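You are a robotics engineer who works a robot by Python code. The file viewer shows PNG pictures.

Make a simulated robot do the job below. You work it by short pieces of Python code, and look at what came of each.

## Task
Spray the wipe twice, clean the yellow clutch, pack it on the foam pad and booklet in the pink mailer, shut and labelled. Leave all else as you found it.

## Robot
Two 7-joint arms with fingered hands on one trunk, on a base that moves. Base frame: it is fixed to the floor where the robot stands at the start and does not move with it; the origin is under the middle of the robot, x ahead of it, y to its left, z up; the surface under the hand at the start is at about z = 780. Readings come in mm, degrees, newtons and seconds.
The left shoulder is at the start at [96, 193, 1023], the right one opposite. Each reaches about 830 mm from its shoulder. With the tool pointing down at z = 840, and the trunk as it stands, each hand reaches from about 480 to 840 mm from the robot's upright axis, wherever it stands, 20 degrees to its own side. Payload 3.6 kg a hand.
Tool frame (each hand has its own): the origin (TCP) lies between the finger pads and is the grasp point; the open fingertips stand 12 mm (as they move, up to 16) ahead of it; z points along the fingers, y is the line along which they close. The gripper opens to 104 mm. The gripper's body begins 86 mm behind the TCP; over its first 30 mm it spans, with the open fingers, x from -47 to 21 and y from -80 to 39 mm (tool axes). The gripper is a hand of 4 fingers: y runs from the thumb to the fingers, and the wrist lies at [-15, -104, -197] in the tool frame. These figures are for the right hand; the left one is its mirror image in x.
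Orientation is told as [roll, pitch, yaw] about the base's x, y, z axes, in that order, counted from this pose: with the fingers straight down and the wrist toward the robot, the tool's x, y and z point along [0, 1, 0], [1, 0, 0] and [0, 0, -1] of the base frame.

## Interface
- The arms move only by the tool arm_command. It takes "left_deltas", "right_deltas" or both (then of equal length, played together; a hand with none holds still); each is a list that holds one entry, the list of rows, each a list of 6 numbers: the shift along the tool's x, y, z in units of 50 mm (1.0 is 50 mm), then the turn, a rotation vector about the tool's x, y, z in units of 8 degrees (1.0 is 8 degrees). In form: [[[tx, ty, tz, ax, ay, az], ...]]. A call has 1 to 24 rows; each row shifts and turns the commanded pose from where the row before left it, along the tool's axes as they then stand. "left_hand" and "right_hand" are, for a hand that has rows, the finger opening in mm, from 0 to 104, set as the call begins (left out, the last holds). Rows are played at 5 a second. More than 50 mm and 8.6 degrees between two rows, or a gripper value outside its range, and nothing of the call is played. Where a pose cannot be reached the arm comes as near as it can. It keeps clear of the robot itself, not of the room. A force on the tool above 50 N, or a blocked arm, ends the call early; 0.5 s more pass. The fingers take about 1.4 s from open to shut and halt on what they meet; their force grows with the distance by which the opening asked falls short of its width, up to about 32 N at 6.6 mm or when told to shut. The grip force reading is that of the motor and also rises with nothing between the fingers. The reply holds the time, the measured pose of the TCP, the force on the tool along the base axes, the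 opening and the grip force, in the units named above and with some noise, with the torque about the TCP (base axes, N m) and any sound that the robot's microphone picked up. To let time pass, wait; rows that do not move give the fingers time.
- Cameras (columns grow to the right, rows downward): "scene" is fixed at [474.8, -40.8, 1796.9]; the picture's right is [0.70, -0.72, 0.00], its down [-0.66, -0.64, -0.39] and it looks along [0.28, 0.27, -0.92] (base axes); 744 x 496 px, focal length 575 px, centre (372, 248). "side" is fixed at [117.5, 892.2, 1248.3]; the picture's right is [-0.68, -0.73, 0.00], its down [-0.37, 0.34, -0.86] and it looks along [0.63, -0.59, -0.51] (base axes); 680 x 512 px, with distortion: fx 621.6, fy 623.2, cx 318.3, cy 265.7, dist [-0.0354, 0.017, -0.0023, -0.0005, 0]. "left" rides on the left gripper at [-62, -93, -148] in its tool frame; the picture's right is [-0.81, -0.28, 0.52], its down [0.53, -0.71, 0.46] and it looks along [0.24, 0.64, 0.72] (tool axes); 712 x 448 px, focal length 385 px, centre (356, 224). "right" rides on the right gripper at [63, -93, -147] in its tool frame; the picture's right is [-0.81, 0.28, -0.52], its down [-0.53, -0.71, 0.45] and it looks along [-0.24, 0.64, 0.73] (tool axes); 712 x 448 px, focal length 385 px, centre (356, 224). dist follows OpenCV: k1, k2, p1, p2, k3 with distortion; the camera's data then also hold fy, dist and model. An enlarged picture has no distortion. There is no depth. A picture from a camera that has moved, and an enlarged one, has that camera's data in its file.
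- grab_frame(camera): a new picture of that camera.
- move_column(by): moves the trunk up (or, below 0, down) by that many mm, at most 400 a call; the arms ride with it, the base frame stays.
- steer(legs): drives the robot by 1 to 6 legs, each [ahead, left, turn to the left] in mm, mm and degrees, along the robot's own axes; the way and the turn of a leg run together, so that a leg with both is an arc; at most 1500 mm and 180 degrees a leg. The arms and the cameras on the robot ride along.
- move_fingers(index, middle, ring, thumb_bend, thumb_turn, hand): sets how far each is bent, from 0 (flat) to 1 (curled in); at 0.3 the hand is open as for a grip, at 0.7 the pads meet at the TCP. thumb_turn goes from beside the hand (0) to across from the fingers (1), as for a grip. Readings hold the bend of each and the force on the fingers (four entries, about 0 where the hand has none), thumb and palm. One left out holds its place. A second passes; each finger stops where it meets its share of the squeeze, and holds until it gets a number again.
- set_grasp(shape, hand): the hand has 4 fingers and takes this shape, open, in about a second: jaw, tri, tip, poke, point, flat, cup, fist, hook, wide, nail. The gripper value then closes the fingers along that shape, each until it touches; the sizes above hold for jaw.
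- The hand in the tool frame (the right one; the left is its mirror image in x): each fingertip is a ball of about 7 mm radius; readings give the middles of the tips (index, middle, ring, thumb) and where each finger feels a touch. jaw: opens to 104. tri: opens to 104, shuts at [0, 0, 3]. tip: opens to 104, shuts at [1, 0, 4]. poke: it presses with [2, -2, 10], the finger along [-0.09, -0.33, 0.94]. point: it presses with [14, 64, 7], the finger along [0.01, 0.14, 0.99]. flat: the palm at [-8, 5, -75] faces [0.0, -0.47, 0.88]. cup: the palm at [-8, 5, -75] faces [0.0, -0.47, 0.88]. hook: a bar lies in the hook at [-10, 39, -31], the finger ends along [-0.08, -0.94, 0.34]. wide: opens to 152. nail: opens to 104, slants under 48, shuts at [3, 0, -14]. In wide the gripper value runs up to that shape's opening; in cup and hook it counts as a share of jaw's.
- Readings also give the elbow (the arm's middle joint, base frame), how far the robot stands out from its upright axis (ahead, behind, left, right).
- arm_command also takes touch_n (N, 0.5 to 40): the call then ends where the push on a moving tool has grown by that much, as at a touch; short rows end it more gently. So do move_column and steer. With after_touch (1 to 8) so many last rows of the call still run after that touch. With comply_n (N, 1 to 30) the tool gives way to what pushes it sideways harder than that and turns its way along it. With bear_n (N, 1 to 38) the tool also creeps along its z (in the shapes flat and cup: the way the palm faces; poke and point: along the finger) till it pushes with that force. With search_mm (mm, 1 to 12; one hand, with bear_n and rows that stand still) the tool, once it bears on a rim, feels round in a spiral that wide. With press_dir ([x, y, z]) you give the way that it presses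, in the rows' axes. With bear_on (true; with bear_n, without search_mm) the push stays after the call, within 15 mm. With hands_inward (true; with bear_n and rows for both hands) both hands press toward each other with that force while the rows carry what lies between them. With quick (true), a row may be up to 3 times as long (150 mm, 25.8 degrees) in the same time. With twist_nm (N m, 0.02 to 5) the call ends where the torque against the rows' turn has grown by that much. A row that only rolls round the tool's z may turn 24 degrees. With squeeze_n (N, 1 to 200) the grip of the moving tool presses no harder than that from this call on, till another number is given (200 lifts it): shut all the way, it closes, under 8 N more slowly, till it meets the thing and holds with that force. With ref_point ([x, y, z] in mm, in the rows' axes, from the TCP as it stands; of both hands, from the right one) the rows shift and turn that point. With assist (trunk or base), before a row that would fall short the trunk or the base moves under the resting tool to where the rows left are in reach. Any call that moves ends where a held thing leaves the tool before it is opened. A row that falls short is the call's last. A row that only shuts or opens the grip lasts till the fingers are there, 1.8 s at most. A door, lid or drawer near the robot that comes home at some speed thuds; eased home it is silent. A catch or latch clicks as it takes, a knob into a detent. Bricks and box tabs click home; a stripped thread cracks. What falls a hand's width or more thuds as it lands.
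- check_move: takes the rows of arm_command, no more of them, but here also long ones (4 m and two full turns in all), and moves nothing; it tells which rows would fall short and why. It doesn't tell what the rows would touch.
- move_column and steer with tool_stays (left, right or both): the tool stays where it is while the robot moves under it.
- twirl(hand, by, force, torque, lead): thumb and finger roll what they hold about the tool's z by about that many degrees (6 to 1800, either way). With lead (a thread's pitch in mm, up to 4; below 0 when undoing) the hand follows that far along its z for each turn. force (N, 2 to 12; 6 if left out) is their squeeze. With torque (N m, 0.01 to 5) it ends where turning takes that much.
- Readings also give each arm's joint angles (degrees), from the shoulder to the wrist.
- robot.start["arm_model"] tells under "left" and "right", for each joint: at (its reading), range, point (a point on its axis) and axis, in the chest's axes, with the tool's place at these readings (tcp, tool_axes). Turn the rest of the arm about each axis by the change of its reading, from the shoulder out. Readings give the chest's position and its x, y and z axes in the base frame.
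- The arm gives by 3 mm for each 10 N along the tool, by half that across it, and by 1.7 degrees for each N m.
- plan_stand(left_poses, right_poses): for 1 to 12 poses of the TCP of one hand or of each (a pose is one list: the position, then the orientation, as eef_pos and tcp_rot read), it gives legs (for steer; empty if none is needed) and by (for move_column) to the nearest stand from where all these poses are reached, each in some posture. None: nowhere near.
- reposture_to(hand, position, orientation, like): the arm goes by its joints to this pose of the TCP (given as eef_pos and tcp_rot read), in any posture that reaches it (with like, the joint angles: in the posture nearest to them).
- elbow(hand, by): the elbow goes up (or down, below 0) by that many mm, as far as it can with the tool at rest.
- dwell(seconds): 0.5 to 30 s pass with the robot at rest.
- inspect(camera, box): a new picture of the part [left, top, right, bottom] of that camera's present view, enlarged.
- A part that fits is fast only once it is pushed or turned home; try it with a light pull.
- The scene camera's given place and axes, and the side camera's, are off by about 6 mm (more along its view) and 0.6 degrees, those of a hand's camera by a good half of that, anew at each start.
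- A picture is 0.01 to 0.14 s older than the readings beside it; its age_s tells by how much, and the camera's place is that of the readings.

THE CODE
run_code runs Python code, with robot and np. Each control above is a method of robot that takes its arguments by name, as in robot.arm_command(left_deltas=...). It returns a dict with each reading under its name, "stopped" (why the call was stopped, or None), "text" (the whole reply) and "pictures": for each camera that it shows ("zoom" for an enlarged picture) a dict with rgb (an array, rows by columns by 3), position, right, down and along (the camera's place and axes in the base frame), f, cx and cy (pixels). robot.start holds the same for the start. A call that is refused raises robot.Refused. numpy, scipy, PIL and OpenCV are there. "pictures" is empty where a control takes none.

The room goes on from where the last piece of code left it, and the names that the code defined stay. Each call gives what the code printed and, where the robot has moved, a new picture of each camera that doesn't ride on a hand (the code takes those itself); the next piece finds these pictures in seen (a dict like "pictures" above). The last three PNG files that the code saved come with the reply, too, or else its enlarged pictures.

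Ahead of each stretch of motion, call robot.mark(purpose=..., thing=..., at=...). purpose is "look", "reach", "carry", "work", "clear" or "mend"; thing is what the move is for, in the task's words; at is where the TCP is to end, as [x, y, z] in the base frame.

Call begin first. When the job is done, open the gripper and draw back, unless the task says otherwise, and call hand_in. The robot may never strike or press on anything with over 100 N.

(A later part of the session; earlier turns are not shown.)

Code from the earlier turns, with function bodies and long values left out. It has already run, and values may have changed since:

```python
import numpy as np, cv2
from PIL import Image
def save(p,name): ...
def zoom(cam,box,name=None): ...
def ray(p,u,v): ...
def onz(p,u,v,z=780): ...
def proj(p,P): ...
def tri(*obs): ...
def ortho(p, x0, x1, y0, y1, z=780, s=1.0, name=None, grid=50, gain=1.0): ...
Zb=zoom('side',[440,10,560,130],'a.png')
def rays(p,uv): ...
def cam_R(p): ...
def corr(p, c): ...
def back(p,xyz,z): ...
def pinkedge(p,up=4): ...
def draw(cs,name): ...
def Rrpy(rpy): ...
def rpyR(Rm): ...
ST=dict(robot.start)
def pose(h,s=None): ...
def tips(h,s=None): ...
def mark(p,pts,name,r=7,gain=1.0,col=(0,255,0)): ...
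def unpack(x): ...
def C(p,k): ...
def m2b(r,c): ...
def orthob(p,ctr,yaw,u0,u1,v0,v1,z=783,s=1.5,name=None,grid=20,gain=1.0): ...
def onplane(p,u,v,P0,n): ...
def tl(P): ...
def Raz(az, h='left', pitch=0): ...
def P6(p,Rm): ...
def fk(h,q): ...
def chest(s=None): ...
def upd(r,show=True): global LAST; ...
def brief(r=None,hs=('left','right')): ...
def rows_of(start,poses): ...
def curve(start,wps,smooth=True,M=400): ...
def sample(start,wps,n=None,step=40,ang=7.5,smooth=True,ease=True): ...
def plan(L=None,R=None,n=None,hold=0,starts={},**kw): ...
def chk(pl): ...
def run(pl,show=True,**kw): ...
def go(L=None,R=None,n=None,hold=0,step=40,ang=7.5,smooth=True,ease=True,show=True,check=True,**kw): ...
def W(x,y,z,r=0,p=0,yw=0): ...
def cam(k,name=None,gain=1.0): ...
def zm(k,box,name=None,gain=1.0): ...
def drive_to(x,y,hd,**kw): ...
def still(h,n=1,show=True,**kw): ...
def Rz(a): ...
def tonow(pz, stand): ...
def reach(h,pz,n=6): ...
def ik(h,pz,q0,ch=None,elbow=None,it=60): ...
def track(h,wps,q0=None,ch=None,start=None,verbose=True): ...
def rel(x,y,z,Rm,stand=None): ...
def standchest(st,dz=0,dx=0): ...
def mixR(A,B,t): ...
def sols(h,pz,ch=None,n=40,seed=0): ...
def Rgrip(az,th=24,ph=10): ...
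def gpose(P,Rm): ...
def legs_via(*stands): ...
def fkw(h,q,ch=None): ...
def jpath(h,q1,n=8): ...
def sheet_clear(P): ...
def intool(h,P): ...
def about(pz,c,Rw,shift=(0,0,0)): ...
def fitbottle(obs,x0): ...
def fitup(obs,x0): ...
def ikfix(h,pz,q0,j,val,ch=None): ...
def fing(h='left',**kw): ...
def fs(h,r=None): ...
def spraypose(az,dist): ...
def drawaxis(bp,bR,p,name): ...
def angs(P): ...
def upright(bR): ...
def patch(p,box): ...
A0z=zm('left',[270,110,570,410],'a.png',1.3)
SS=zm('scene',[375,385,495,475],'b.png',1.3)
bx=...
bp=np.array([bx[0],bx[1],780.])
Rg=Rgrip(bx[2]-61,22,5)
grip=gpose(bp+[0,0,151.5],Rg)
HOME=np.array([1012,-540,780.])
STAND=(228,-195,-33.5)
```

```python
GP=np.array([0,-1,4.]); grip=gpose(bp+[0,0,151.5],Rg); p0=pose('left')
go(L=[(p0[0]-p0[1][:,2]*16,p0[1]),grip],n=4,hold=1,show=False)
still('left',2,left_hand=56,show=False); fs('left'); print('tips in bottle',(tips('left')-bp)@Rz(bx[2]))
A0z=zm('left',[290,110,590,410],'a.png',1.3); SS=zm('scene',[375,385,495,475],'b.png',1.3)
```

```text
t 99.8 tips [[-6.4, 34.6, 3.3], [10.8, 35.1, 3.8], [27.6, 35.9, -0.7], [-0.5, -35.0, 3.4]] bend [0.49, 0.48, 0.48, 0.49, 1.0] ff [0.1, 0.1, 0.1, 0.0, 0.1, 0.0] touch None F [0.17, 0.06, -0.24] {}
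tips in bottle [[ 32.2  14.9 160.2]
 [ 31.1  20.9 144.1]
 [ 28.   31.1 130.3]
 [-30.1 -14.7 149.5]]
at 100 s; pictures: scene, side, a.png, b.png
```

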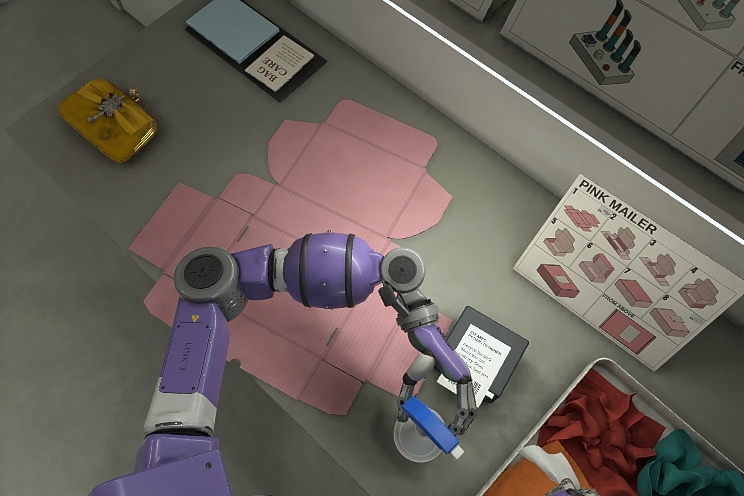

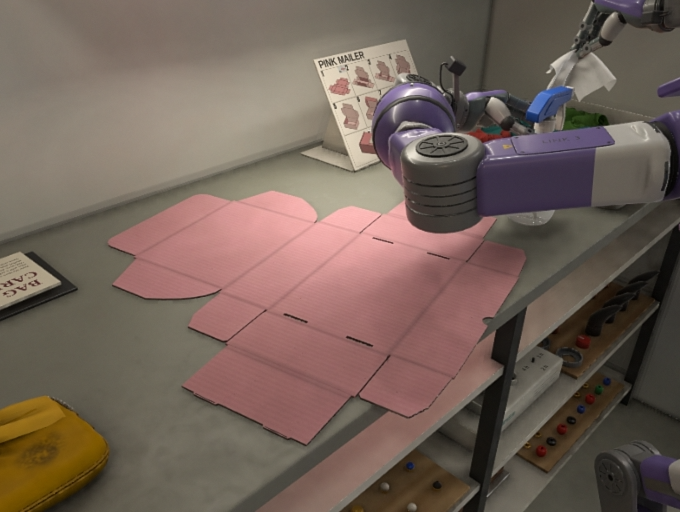

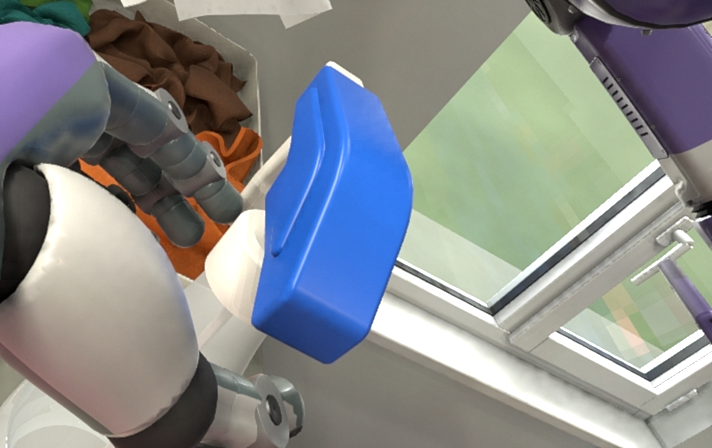

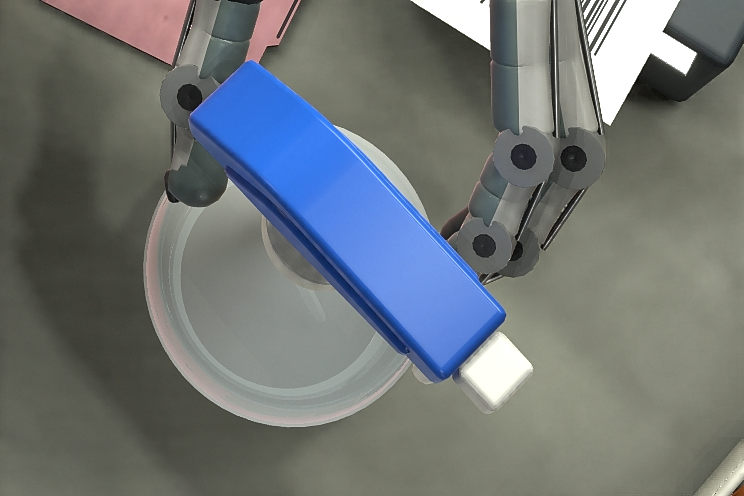

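```python
still('left',2,left_hand=0,squeeze_n=18,show=False); fs('left')
r=upd(robot.dwell(seconds=0.5),False); fs('left'); print('tips in bottle',(tips('left')-bp)@Rz(bx[2]))
A0z=zm('left',[290,110,590,410],'a.png',1.3); SS=zm('scene',[375,385,495,475],'b.png',1.3)
```

```text
t 101.7 tips [[-5.9, 18.9, 3.8], [10.8, 18.1, 3.8], [27.8, 15.0, -0.5], [-1.4, -20.4, 3.3]] bend [0.61, 0.62, 0.64, 0.59, 1.0] ff [10.0, 4.2, 3.0, 0.0, 16.7, 0.0] touch [[-6.2, 14.6, 4.7], [10.7, 12.7, 5.5], [30.6, 13.3, 6.9], [0.2, -16.5, 2.6]] F [0.28, -0.41, 0.31] {}
t 102.2 tips [[-5.9, 18.9, 3.8], [10.9, 16.7, 3.9], [27.8, 15.0, -0.5], [-1.4, -20.4, 3.3]] bend [0.61, 0.62, 0.64, 0.59, 1.0] ff [10.0, 4.4, 3.3, 0.1, 16.1, 0.1] touch [[-5.6, 14.6, 4.3], [11.5, 12.7, 5.1], [30.1, 13.3, 7.5], [0.1, -16.1, 2.9]] F [0.7, -1.06, 0.4] {}
tips in bottle [[ 18.8   7.5 158.6]
 [ 15.1  12.6 142.9]
 [  9.8  21.6 128.7]
 [-16.8  -8.3 151.6]]
at 102 s; pictures: scene, side, a.png, b.png
```

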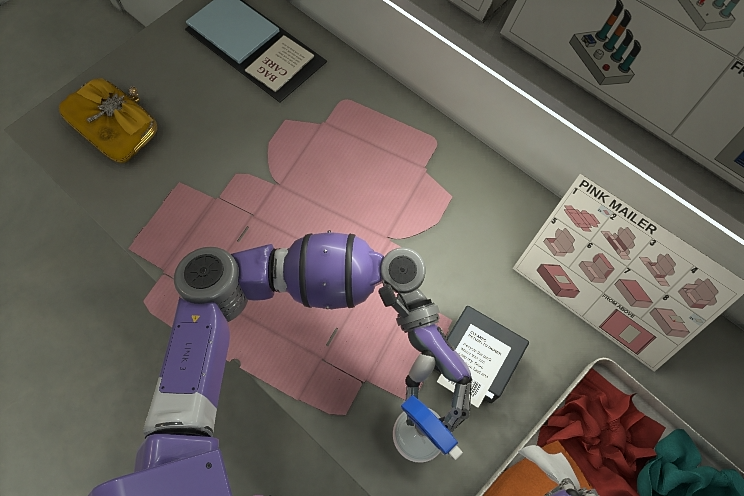

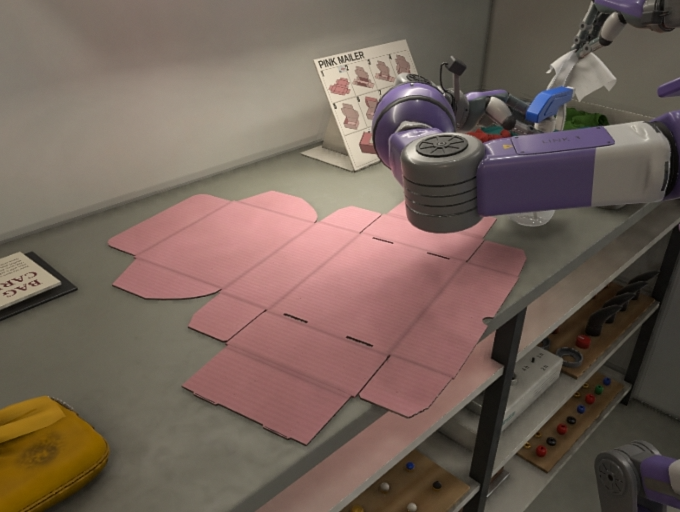

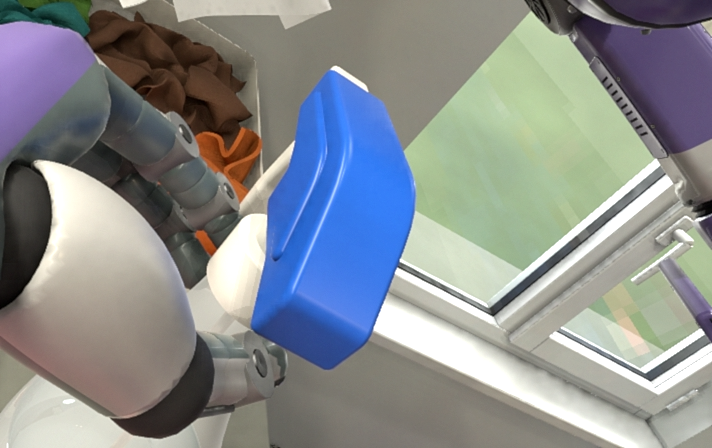

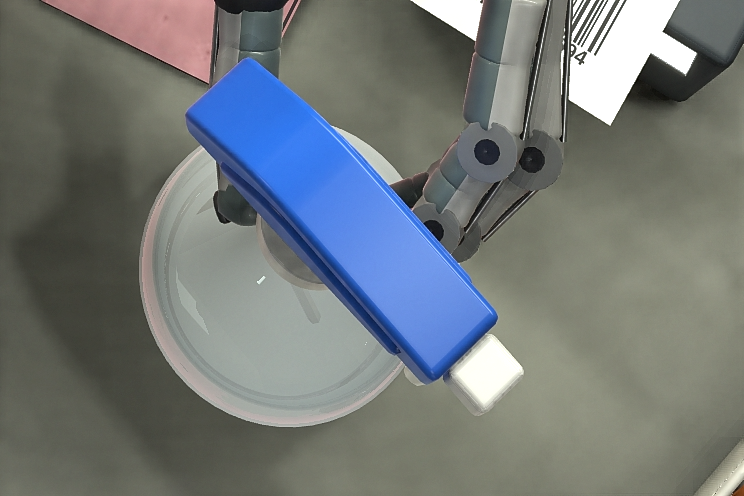

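```python
p0=pose('left'); bpn=bp+[-1,0.5,0]; BT=(p0[1].T@(bpn-p0[0]),p0[1].T@Rz(bx[2]-1.5))
def bpose(base,az): Rm=Rz(az)@BT[1].T; return (np.array(base,float)-Rm@BT[0],Rm)
trav=tonow(bpose([905,-405,895],-5),STAND); carry=rel(585,62,1145,Rrpy([5,-35,5]))
wp=[(p0[0]+[0,0,60],p0[1]),(p0[0]+[40,0,110],Rz(15)@p0[1]),trav]
chk(plan(L=wp,R=[carry],step=30,ang=6.5)); track('left',wp)
robot.mark(purpose='carry',thing='spray bottle',at=[1012,-540,932])
go(L=wp,R=[carry],step=30,ang=6.5); fs('left')
b=np.r_[ST['robot x, y, heading'][:2],0]; hh=ST['robot x, y, heading'][2]
for h in('left','right'): print(h,'elbow at stand',rel(*(Rz(-hh)@(np.array(ST[h+'_elbow'])-b)),np.eye(3),STAND)[0])
A0z=zm('left',[290,110,590,410],'a.png',1.3)
```

```text
19 rows: every row is in reach
left fingertips at the last pose, as now bent (base frame): [[837.0, -108.0, 1055.0], [833.0, -103.0, 1039.0], [827.0, -95.0, 1024.0], [802.0, -127.0, 1047.0]]
right fingertips at the last pose, as now bent (base frame): [[679.0, -196.0, 1143.0], [674.0, -212.0, 1142.0], [666.0, -227.0, 1142.0], [668.0, -197.0, 1137.0]]
left q [118.4  55.  -65.1 114.9  25.3 -73.4 138.2] err 0.0 0.0 elbow [ 571.2  257.3 1006.9] wrist [ 625.9  -11.5 1099.4]
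t 106.3 stopped None base [118.1, -9.9, -25.1] chest [190.9, -42.1, 1033.0]
  left [817.8, -112.5, 1048.3] [-68.1, -4.4, 32.1] F [0.4, 0.7, -3.7] w 21.7 g 17.9 ff [9.9, 3.6, 2.3, 0.0, 15.6, 0.0] q [118.6, 54.8, -64.5, 114.8, 25.7, -73.9, 137.7] el [574.3, 258.3, 1005.8]
  right [675.3, -201.0, 1143.3] [5.2, -35.0, -20.2] F [0.2, -0.5, -0.6] w 0.0 g 32.4 ff [0.0, 0.0, 0.0, 0.1, 0.0, 0.0] q [152.2, 18.1, -76.1, 102.1, -131.5, 86.7, -102.2] el [341.6, -404.0, 1155.0]
  extra {'left_touch': [[-6.0, 14.5, 3.8], [10.1, 12.2, 4.8], [30.7, 11.5, 6.4], [0.4, -15.7, 2.8]], "left joints allow a turn about the tool's z of": [360.0, -80.0], "right joints allow a turn about the tool's z of": [100.0, -50.0], 'stops so far': 1}
t 106.3 tips [[-5.8, 18.0, 3.9], [10.9, 16.7, 3.9], [28.2, 12.8, -0.2], [-0.9, -20.8, 3.7]] bend [0.61, 0.62, 0.66, 0.59, 1.0] ff [9.9, 3.6, 2.3, 0.0, 15.6, 0.0] touch [[-6.0, 14.5, 3.8], [10.1, 12.2, 4.8], [30.7, 11.5, 6.4], [0.4, -15.7, 2.8]] F None {}
left elbow at stand [ 718.5    3.7 1005.8]
right elbow at stand [ 391.5 -617.5 1155. ]
at 106 s; pictures: scene, side, a.png
```

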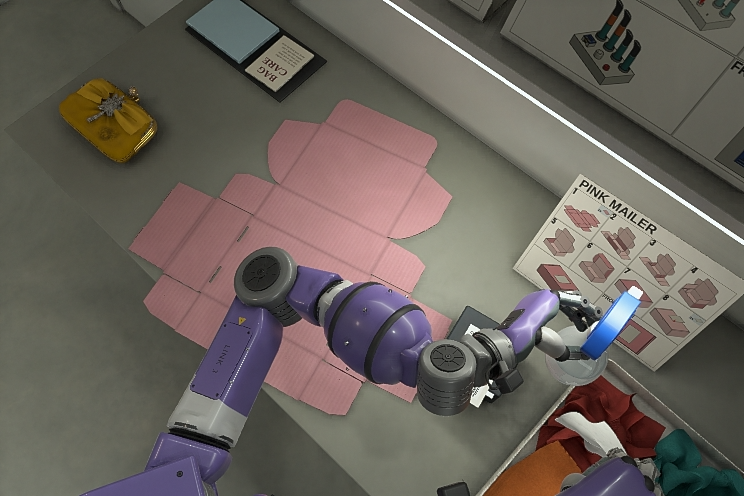

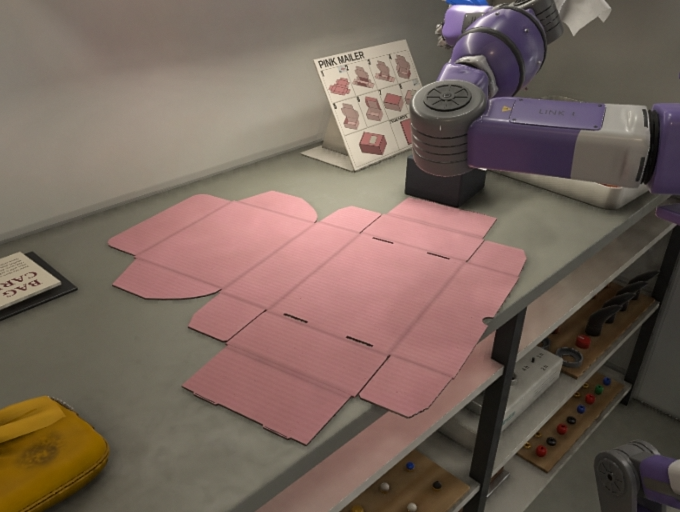

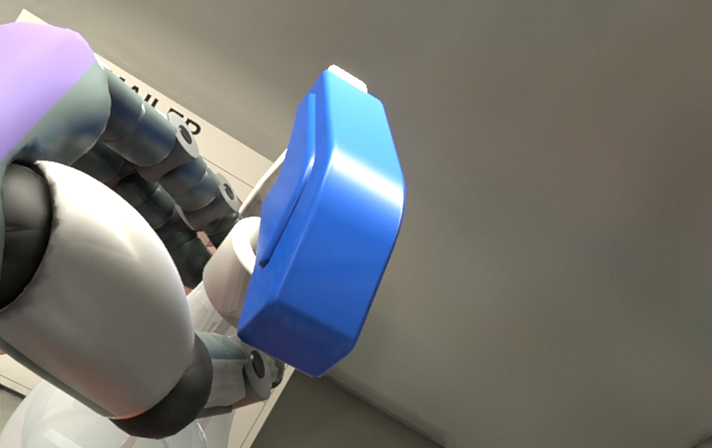

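```python
SS=zm('scene',[535,275,655,395],'b.png',1.3); p0=pose('left'); A1=A0z
Image.fromarray(np.asarray(A0z['rgb']).astype(np.uint8)).save('a.png')
P_SS=p0
upd(robot.steer(legs=[drive_to(*STAND)])); fs('left')
A2=zm('right',[20,130,260,400],'c.png',1.4)
```

```text
t 108.4 stopped None base [225.5, -196.5, -34.1] chest [291.5, -239.0, 1033.0]
  left [898.8, -403.7, 1047.9] [-68.0, -4.3, 23.3] F [-0.6, 0.4, -4.4] w 20.9 g 18.4 ff [11.0, 3.4, 2.3, 0.1, 16.1, 0.0] q [118.6, 55.0, -64.5, 114.8, 25.9, -73.7, 137.6] el [712.9, -3.4, 1002.8]
  right [744.4, -469.6, 1144.8] [5.1, -34.9, -28.9] F [-0.6, 0.2, 0.7] w 0.0 g 32.4 ff [0.1, 0.0, 0.1, 0.1, 0.0, 0.0] q [152.2, 18.2, -76.1, 102.1, -131.5, 86.6, -102.2] el [383.1, -619.0, 1159.2]
  extra {'left_touch': [[-5.7, 15.0, 4.0], [10.0, 12.4, 4.1], [31.3, 9.4, 6.5], [-0.2, -16.0, 2.6]], 'stops so far': 1}
t 108.4 tips [[-5.0, 18.5, 4.1], [10.9, 16.7, 3.9], [28.6, 11.9, 0.4], [-0.9, -20.8, 3.7]] bend [0.61, 0.62, 0.67, 0.6, 1.0] ff [11.0, 3.4, 2.3, 0.1, 16.1, 0.0] touch [[-5.7, 15.0, 4.0], [10.0, 12.4, 4.1], [31.3, 9.4, 6.5], [-0.2, -16.0, 2.6]] F None {}
at 109 s; pictures: scene, side, b.png, a.png, c.png
```

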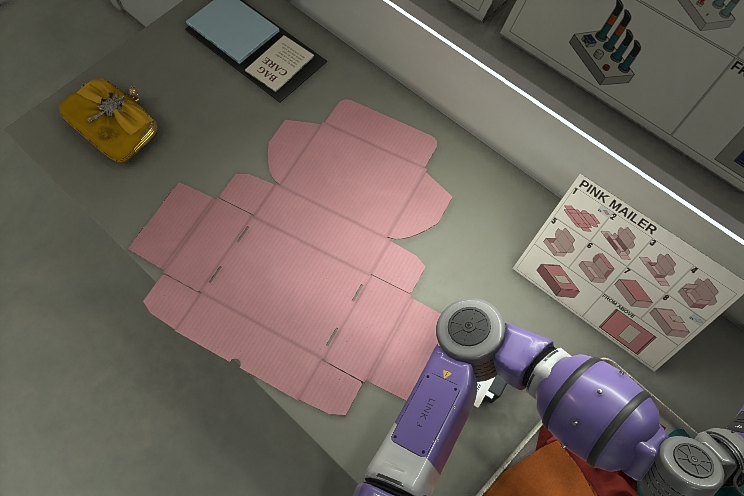

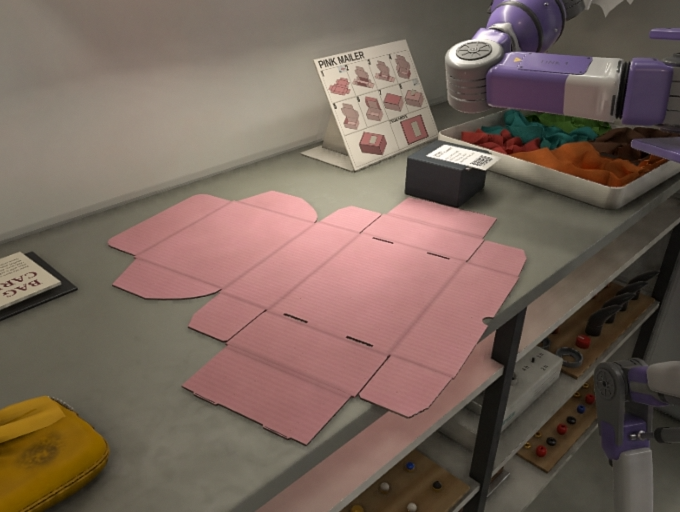

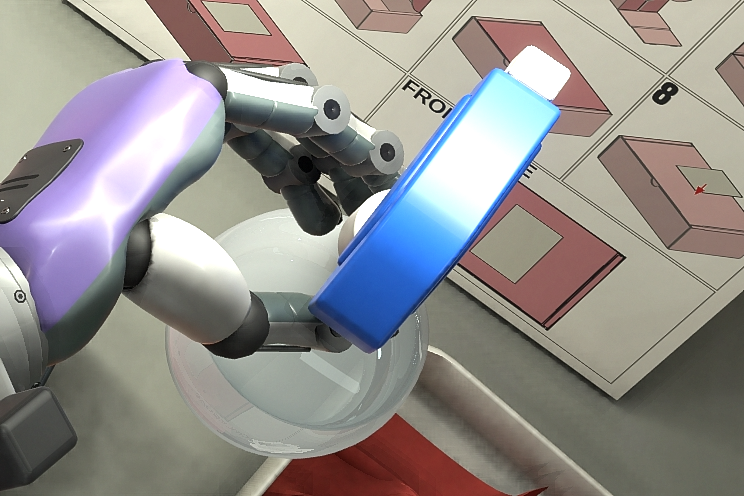

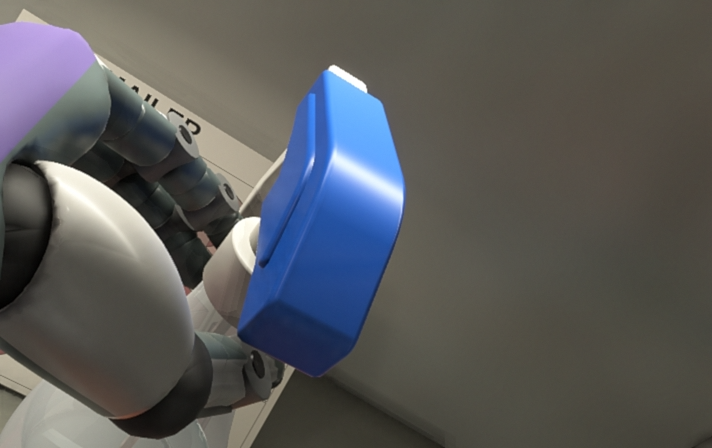

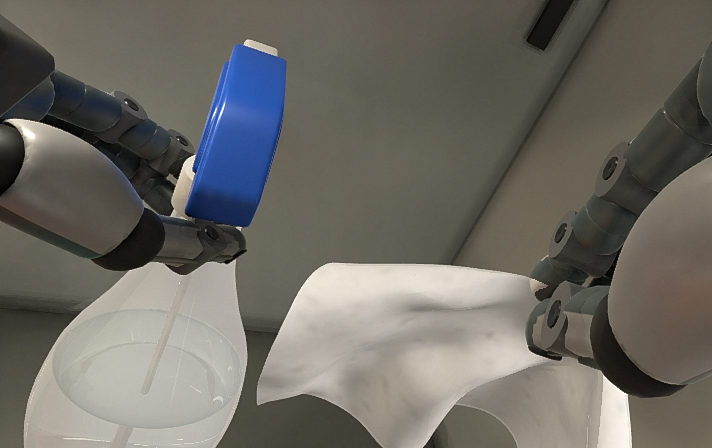

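```python
bp,bR=fitbottle([(A1,'RLL',(240,336)),(A1,'RLR',(317,376)),(A1,'FTL',(325,71)),(A1,'FTR',(381,103)),(SS,'FTL',(498,71)),(SS,'FTR',(557,109)),(SS,'RLL',(311,307)),(SS,'RLR',(371,349)),(SS,'BODY',(297,331))],[815,-112,895,5,0,0])
BT=(P_SS[1].T@(bp-P_SS[0]),P_SS[1].T@bR); print(BT[0],BT[1]*100)
h1=bpose([1000,-525,880],12); h2=bpose([1011,-539,812],15); h3=bpose([1012,-540,780],15)
print(rpyR(h3[1]),h3[0]); chk(plan(L=[h1,h2,h3])); track('left',[h1,h2,h3]); print(ikfix('left',h3,[118,20,-85,55,8,-55,148],6,140))
```

```text
base [ 825.7 -125.1  890.5] az,tilts [ 3.7 -2.4 -2.7] axis [-4.1  4.7 99.8] res [-1.   1.2 -0.6  0.7  0.4 -1.1 -0.  -0.9  0.2 -1.   1.2  0.1  0.6 -0.2  0.4  0.1 -0.6  0.8]
[140.4 -12.1  72.5] [[-14.9  40.8 -90.1]
 [ 88.1  46.9   6.7]
 [ 45.  -78.3 -42.9]]
[-64.5  -3.8  43.1] [1009.7 -535.2  938.4]
8 rows: every row is in reach
left fingertips at the last pose, as now bent (base frame): [[1029.0, -527.0, 944.0], [1023.0, -522.0, 928.0], [1012.0, -517.0, 914.0], [997.0, -552.0, 936.0]]
left q [117.6  16.7 -74.8  59.1   6.8 -71.4 148. ] err 0.0 0.0 elbow [ 699.8 -205.7  979.3] wrist [ 804.1 -474.8 1002.5]
(array([110.8,  14. , -59.8,  59.1,  -3.5, -71.7, 140. ]), array([[ 374.3, -144.6, 1021. ],
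       [ 412.3,  -88.1, 1021. ],
       [ 497.4, -118.1,  995.9],
       [ 690.5, -213.8,  949.9],
       [ 744.2, -293.7,  957.8],
       [ 804.1, -474.8, 1002.5],
       [ 856.2, -480.3,  985.9]]))
at 109 s; pictures: scene, side
```

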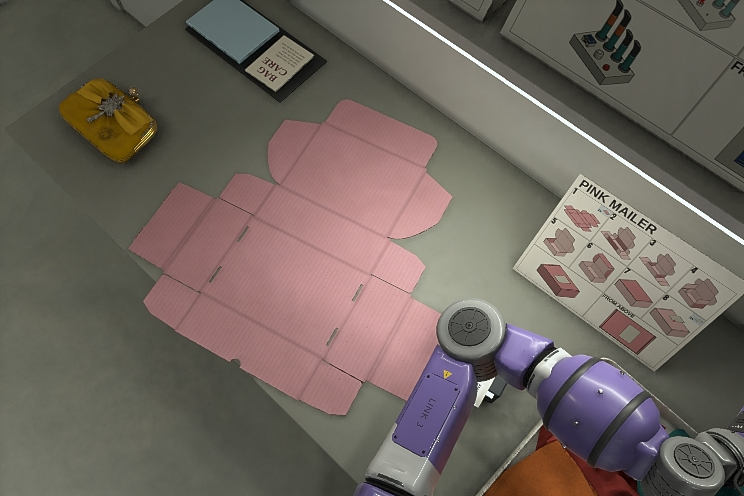

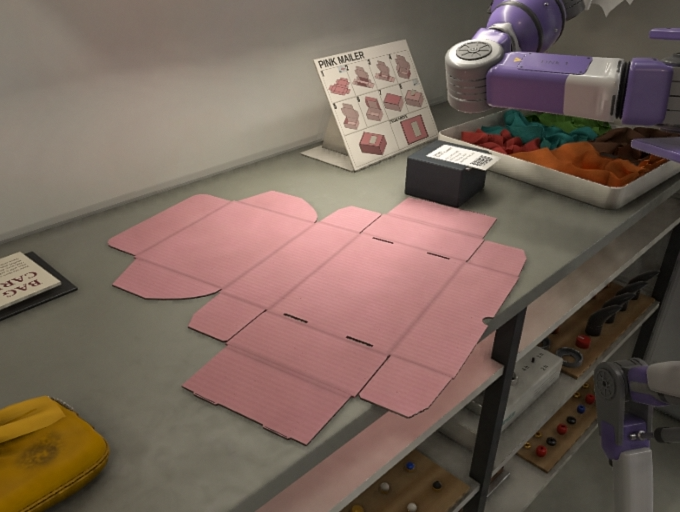

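```python
h1=bpose([965,-465,875],2); h2=bpose([1005,-530,830],12); h3=bpose([1012,-540,790],15); h4=bpose([1012,-540,774],15)
pR_,RR_=pose('right'); up=(pR_+[-15,25,75],RR_)
track('right',[up]); chk(plan(L=[h1,h2,h3],R=[up,(up[0]+[0,0,1],RR_)],step=28))
go(L=[h1,h2,h3],R=[(pR_+[-12,20,60],RR_),up],step=28)
go(L=[h4],n=4,touch_n=3); fs('left')
A3=zm('side',[450,5,560,125],'c.png',1.5); A0z=zm('left',[290,110,590,410],'a.png',1.5)
```

```text
right q [ 160.2   13.5  -71.3   92.7 -124.3   89.9 -108.1] err 0.0 0.0 elbow [ 382.2 -587.4 1199.2] wrist [ 541.  -377.7 1320.1]
9 rows: every row is in reach
left fingertips at the last pose, as now bent (base frame): [[1029.0, -527.0, 954.0], [1023.0, -522.0, 939.0], [1013.0, -517.0, 925.0], [997.0, -552.0, 946.0]]
right fingertips at the last pose, as now bent (base frame): [[736.0, -440.0, 1219.0], [728.0, -455.0, 1218.0], [718.0, -468.0, 1218.0], [724.0, -439.0, 1213.0]]
t 111.9 stopped None base [225.7, -196.8, -34.1] chest [291.6, -239.4, 1033.2]
  left [1008.3, -533.8, 949.6] [-64.6, -3.8, 42.7] F [0.7, 0.1, -3.4] w 20.9 g 18.1 ff [10.8, 4.0, 1.6, 0.0, 16.0, 0.1] q [118.2, 17.0, -73.8, 59.9, 7.3, -71.9, 146.6] el [698.1, -203.4, 983.5]
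  right [729.2, -446.2, 1220.4] [5.1, -34.9, -28.9] F [-0.7, 0.1, 0.4] w 0.0 g 32.3 ff [0.1, 0.0, 0.0, 0.1, 0.1, 0.0] q [157.6, 12.6, -68.0, 92.8, -126.9, 92.2, -109.8] el [390.5, -586.8, 1190.2]
  extra {'left_touch': [[-5.4, 14.8, 4.3], [9.7, 12.3, 5.0], [31.3, 10.6, 7.3], [1.2, -16.3, 2.7]], "left joints allow a turn about the tool's z of": [110.0, -60.0], "right joints allow a turn about the tool's z of": [60.0, -50.0], 'stops so far': 1}
t 113.4 stopped stopped in row 4 (left hand): the force on the tool changed by as much as was asked; the commanded pose now lies on the row's line, as far along as the tool got base [225.7, -196.8, -34.1] chest [291.5, -239.4, 1033.2]
  left [1011.6, -535.6, 935.2] [-64.5, -3.9, 43.2] F [0.7, 0.0, -1.4] w 20.9 g 18.0 ff [11.1, 4.2, 0.9, 0.0, 16.0, 0.0] q [117.0, 16.2, -73.7, 58.3, 6.0, -71.1, 147.5] el [697.6, -208.4, 976.9]
  right [729.1, -446.3, 1220.4] [5.1, -34.9, -28.9] F [-0.2, -0.7, -0.1] w 0.0 g 32.2 ff [0.0, 0.0, 0.0, 0.0, 0.0, 0.0] q [157.6, 12.6, -68.0, 92.8, -126.9, 92.2, -109.7] el [390.5, -586.8, 1190.2]
  extra {'left_touch': [[-6.0, 15.1, 4.6], [9.7, 11.6, 5.0], [31.0, 11.3, 7.1], [0.0, -15.9, 3.1]], "left joints allow a turn about the tool's z of": [110.0, -60.0], 'stops so far': 1, 'stopped in row 4 (left hand)': "the force on the tool changed by as much as was asked; the commanded pose now lies on the row's line, as far along as the tool got"}
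t 113.4 tips [[-5.0, 18.5, 4.1], [10.9, 16.7, 3.9], [28.6, 12.5, -1.0], [-1.0, -19.7, 3.1]] bend [0.61, 0.62, 0.66, 0.6, 1.0] ff [11.1, 4.2, 0.9, 0.0, 16.0, 0.0] touch [[-6.0, 15.1, 4.6], [9.7, 11.6, 5.0], [31.0, 11.3, 7.1], [0.0, -15.9, 3.1]] F None {}
at 113 s; pictures: scene, side, c.png, a.png
```

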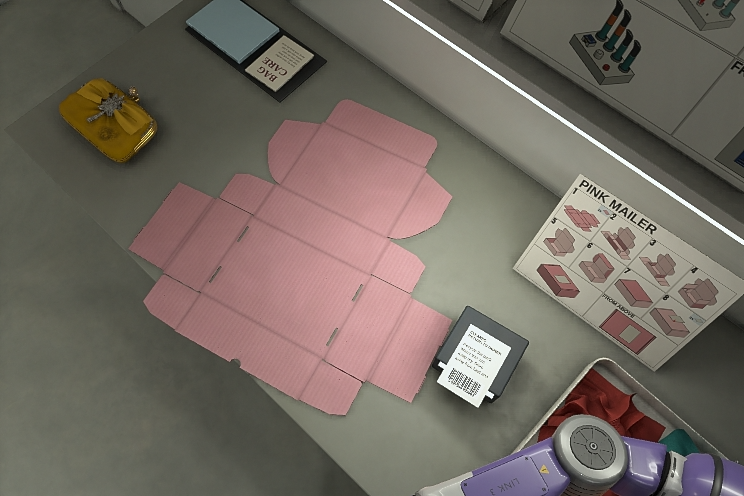

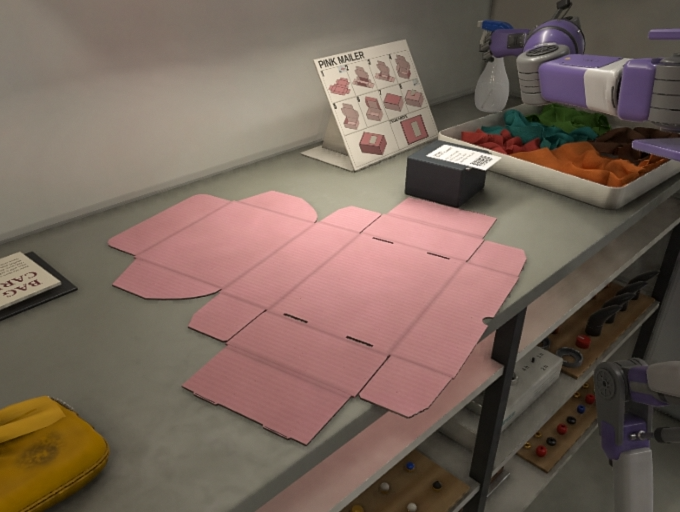

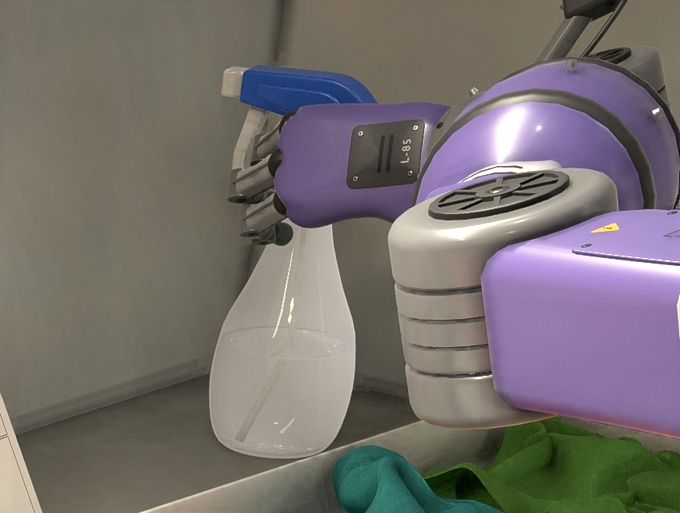

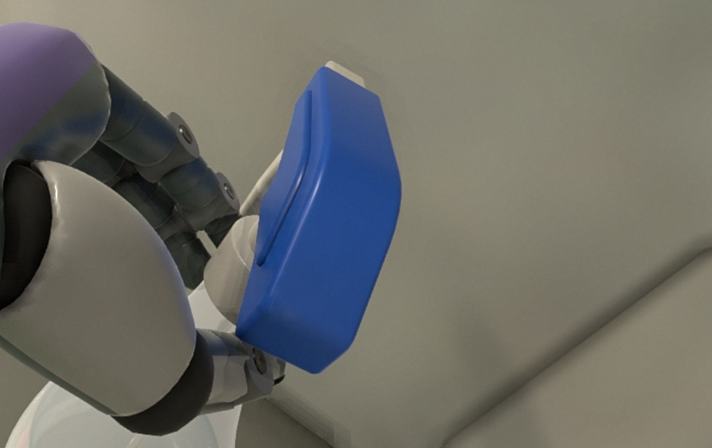

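```python
p0=pose('left'); zh=p0[1][:,2]*[1,1,0]; zh/=np.linalg.norm(zh)
trav=rel(530,270,985,Rrpy([0,-8,-30]))
wp=[(p0[0]-zh*60+[0,0,-1],p0[1]),(p0[0]-zh*130+[-10,30,30],mixR(p0[1],trav[1],0.15)),trav]
chk(plan(L=wp)); track('left',wp)
robot.mark(purpose='clear',thing='spray bottle',at=[float(v) for v in trav[0]])
still('left',1,left_hand=70,squeeze_n=200,show=False); fs('left')
go(L=wp)
A3=zm('side',[440,10,560,130],'a.png',1.3); Image.fromarray(np.hstack([np.asarray(Zb['rgb']),np.asarray(A3['rgb'])]).astype(np.uint8)).save('a.png')
```

```text
19 rows: every row is in reach
left fingertips at the last pose, as now bent (base frame): [[819.0, -292.0, 984.0], [833.0, -282.0, 984.0], [847.0, -271.0, 987.0], [806.0, -254.0, 979.0]]
left q [134.2  74.4 -71.  110.1  95.3 -69.1   8.1] err 0.0 0.0 elbow [ 665.7   94.4 1044.7] wrist [ 772.2 -146.1 1165.7]
t 115.0 tips [[-5.6, 42.2, 4.2], [10.6, 41.8, 4.0], [28.1, 43.2, 0.6], [-1.1, -42.9, 2.8]] bend [0.43, 0.43, 0.43, 0.42, 0.99] ff [0.0, 0.1, 0.0, 0.1, 0.1, 0.0] touch None F [0.1, -0.21, -0.29] {}
t 119.9 stopped None base [225.7, -196.8, -34.1] chest [290.7, -239.6, 1033.6]
  left [816.3, -272.2, 984.4] [0.0, -7.8, -64.0] F [0.2, 0.0, 0.6] w 71.2 g 0.1 ff [0.0, 0.0, 0.0, 0.1, 0.0, 0.1] q [132.8, 74.0, -69.5, 110.0, 94.6, -69.6, 8.6] el [669.8, 92.1, 1044.6]
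  right [728.9, -446.2, 1220.6] [5.1, -34.9, -28.9] F [0.3, -1.2, 0.2] w 0.0 g 32.2 ff [0.1, 0.1, 0.0, 0.0, 0.0, 0.0] q [157.5, 12.6, -67.9, 92.9, -127.0, 92.2, -109.7] el [390.5, -586.8, 1190.2]
  extra {"left joints allow a turn about the tool's z of": [160.0, -170.0], 'stops so far': 1}
at 120 s; pictures: scene, side, a.png
```

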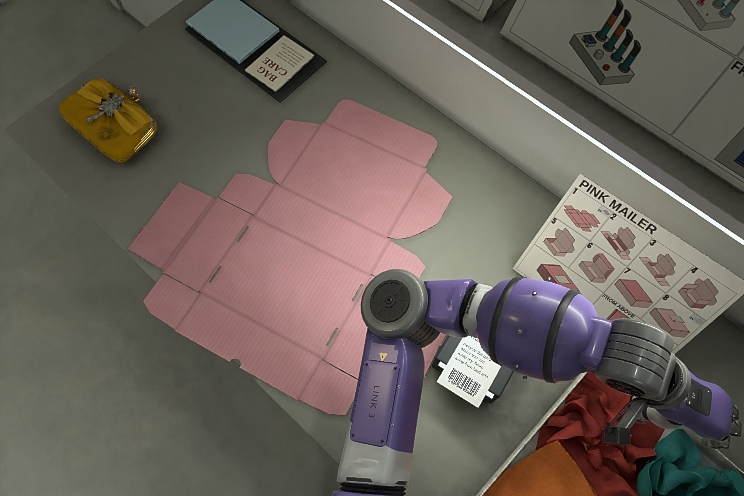

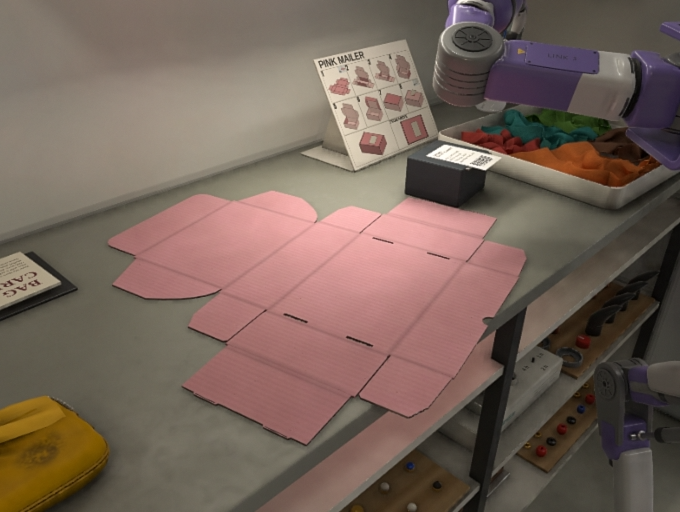

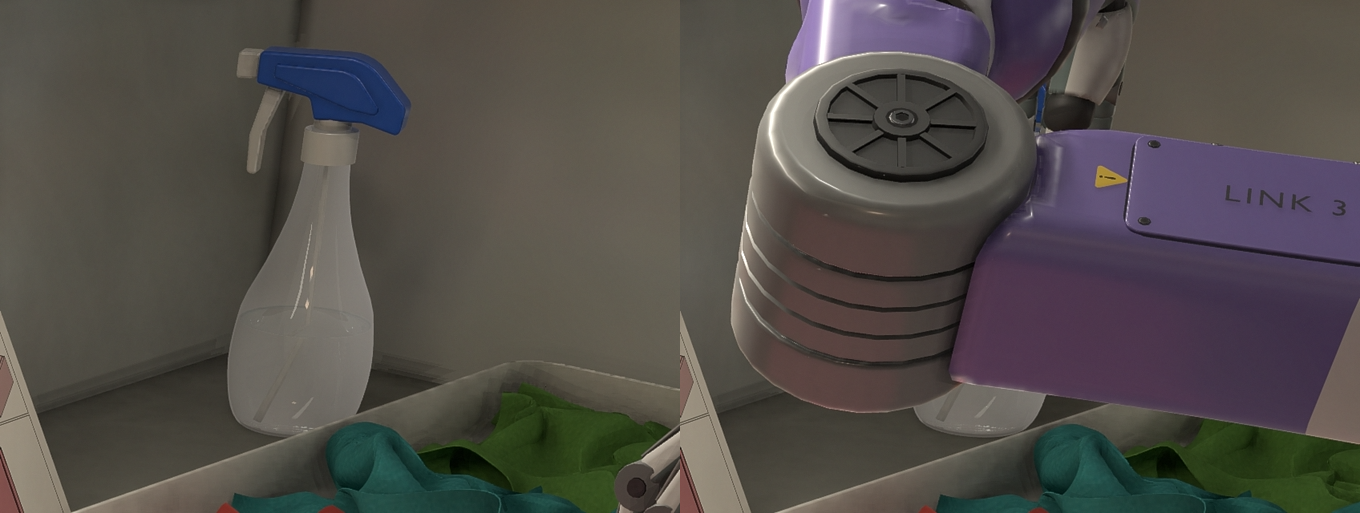

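```python
robot.mark(purpose='carry',thing='wipe',at=[579,813,840])
lg=legs_via((130,150,0),(70,800,0)); print(lg)
upd(robot.steer(legs=lg))
RB=cam('right','a.png',1.4); LB=cam('left','b.png',1.4)
```

```text
[[-196.0586108633444, 308.0240451951742, 34.1], [-60.0, 650.0, 0.0]]
t 129.1 stopped None base [77.8, 790.2, -0.7] chest [160.3, 794.2, 1033.3]
  left [617.0, 1053.1, 984.7] [0.0, -8.0, -30.7] F [-0.2, 0.5, 0.6] w 71.2 g 0.0 ff [0.0, 0.1, 0.0, 0.1, 0.1, 0.0] q [132.7, 74.1, -69.4, 110.1, 94.7, -69.5, 8.6] el [295.6, 1275.5, 1042.6]
  right [638.1, 860.2, 1221.4] [5.2, -35.0, 4.1] F [0.3, -0.7, -0.3] w 0.0 g 31.9 ff [0.1, 0.0, 0.0, 0.1, 0.0, 0.1] q [157.5, 12.6, -67.9, 92.9, -127.0, 92.3, -109.7] el [433.0, 554.5, 1192.7]
  extra {'stops so far': 1}
at 129 s; pictures: scene, side, a.png, b.png
```

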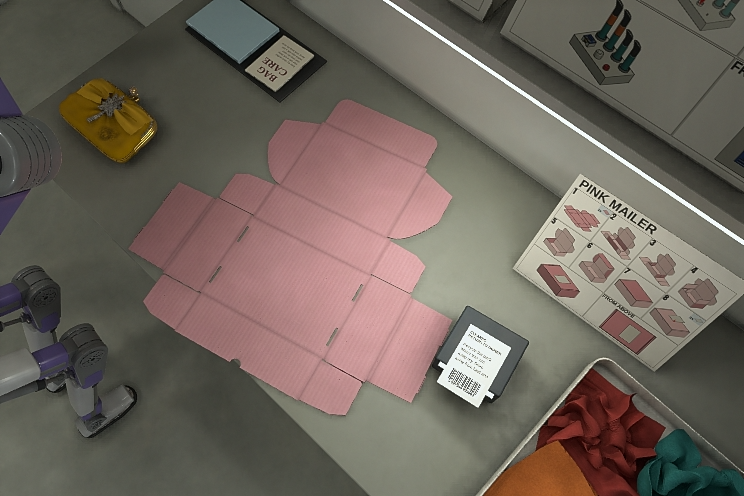

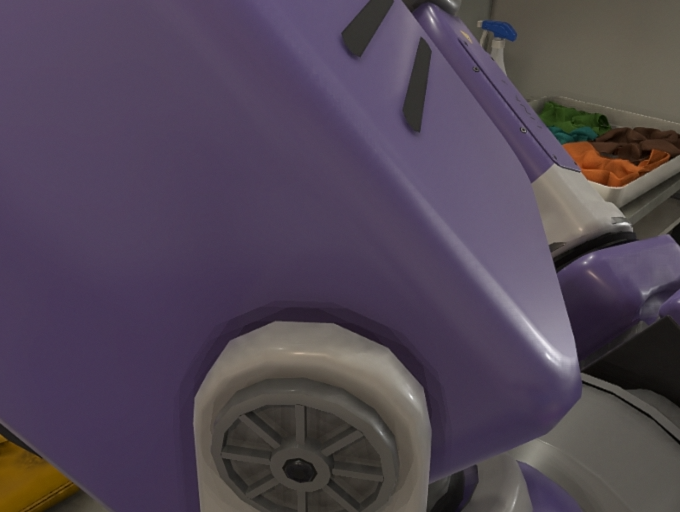

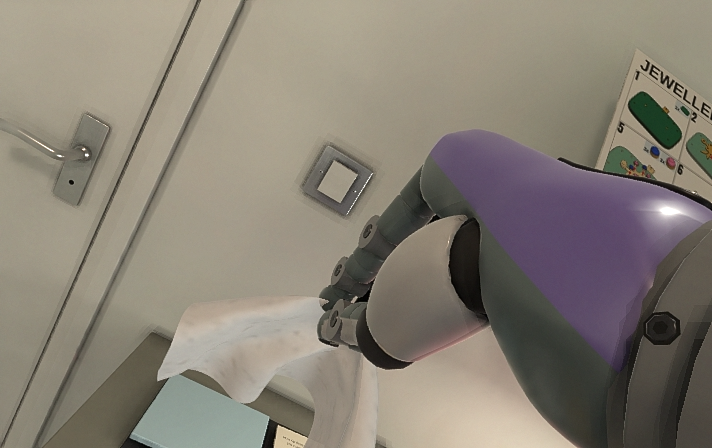

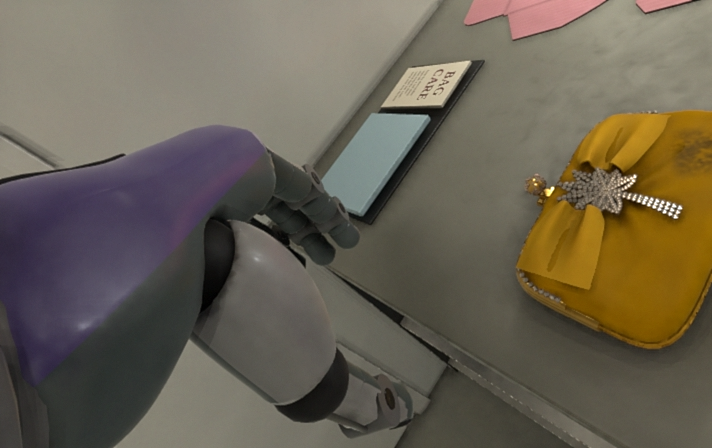

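```python
SM0=zm('scene',[80,110,140,160])
Lw=[W(595,950,900,0,0,-35),W(588,925,845,0,0,-35)]; Rw=[W(600,815,1030,0,-10,14),W(579,812,945,0,0,20)]
chk(plan(L=Lw,R=Rw)); track('left',Lw); track('right',Rw)
chk(plan(L=Lw,R=Rw+[W(579,830,835,0,0,20)]))
robot.mark(purpose='reach',thing='yellow clutch',at=[588,925,830])
go(L=Lw,R=Rw,left_hand=30)
go(L=[W(588,925,820,0,0,-35)],n=5,touch_n=4)
print(tips('left'))
LB=cam('left','a.png',1.4); RB=cam('right','b.png',1.4)
```

```text
9 rows: every row is in reach
left fingertips at the last pose, as now bent (base frame): [[618.0, 896.0, 841.0], [628.0, 910.0, 841.0], [638.0, 923.0, 845.0], [552.0, 950.0, 842.0]]
right fingertips at the last pose, as now bent (base frame): [[579.0, 818.0, 940.0], [585.0, 802.0, 940.0], [589.0, 787.0, 943.0], [570.0, 810.0, 941.0]]
left q [122.3  60.8 -80.5 124.2  72.2 -63.8  32.7] err 0.0 0.0 elbow [ 360.  1242.3 1012.3] wrist [ 511.   997.2 1042.2]
right q [ 133.    26.1  -73.3  115.1 -111.    90.9 -114.1] err 0.0 0.0 elbow [ 461.9  485.2 1061.3] wrist [ 486.1  762.1 1142.3]
12 rows: every row is in reach
left fingertips at the last pose, as now bent (base frame): [[618.0, 896.0, 842.0], [628.0, 910.0, 842.0], [638.0, 923.0, 846.0], [552.0, 950.0, 843.0]]
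right fingertips at the last pose, as now bent (base frame): [[580.0, 836.0, 830.0], [586.0, 820.0, 830.0], [589.0, 805.0, 833.0], [570.0, 827.0, 831.0]]
t 131.7 stopped None base [77.8, 790.3, -0.7] chest [158.5, 794.4, 1035.7]
  left [585.6, 925.0, 845.4] [-0.1, -0.2, -35.0] F [1.1, -0.5, 0.2] w 30.8 g 0.1 ff [0.0, 0.1, 0.0, 0.0, 0.0, 0.0] q [120.2, 61.1, -78.5, 124.6, 71.7, -64.3, 32.4] el [356.5, 1243.6, 1008.0]
  right [578.2, 810.5, 945.6] [0.1, 0.0, 20.0] F [0.7, 0.1, -0.7] w 0.0 g 32.1 ff [0.0, 0.1, 0.0, 0.0, 0.1, 0.0] q [133.0, 26.4, -73.9, 115.2, -111.0, 90.2, -114.0] el [459.0, 483.5, 1062.4]
  extra {"left joints allow a turn about the tool's z of": [180.0, -90.0], "right joints allow a turn about the tool's z of": [310.0, -40.0], 'stops so far': 1}
t 133.2 stopped stopped in row 4 (left hand): the force on the tool changed by as much as was asked; the commanded pose now lies on the row's line, as far along as the tool got base [77.8, 790.3, -0.7] chest [158.2, 794.4, 1035.7]
  left [588.3, 924.7, 834.0] [-0.1, -0.2, -35.0] F [1.6, 0.5, 1.7] w 29.1 g 0.1 ff [0.1, 0.0, 0.1, 0.0, 2.1, 0.0] q [118.6, 60.6, -78.8, 123.9, 70.1, -63.3, 32.3] el [357.7, 1241.6, 1002.8]
  right [578.1, 810.9, 945.8] [0.2, 0.1, 20.0] F [0.0, 0.8, 0.2] w 0.0 g 32.3 ff [0.0, 0.0, 0.0, 0.0, 0.0, 0.0] q [133.0, 26.3, -73.9, 115.2, -111.0, 90.2, -114.0] el [459.1, 484.8, 1061.5]
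  extra {'left_touch': [None, None, None, [-4.4, -26.0, 12.1]], "left joints allow a turn about the tool's z of": [180.0, -80.0], 'stops so far': 1, 'stopped in row 4 (left hand)': "the force on the tool changed by as much as was asked; the commanded pose now lies on the row's line, as far along as the tool got"}
[[602.8 907.2 829.9]
 [612.6 921.  830.3]
 [621.8 933.6 833.4]
 [570.4 937.3 830.5]]
at 133 s; pictures: scene, side, a.png, b.png
```

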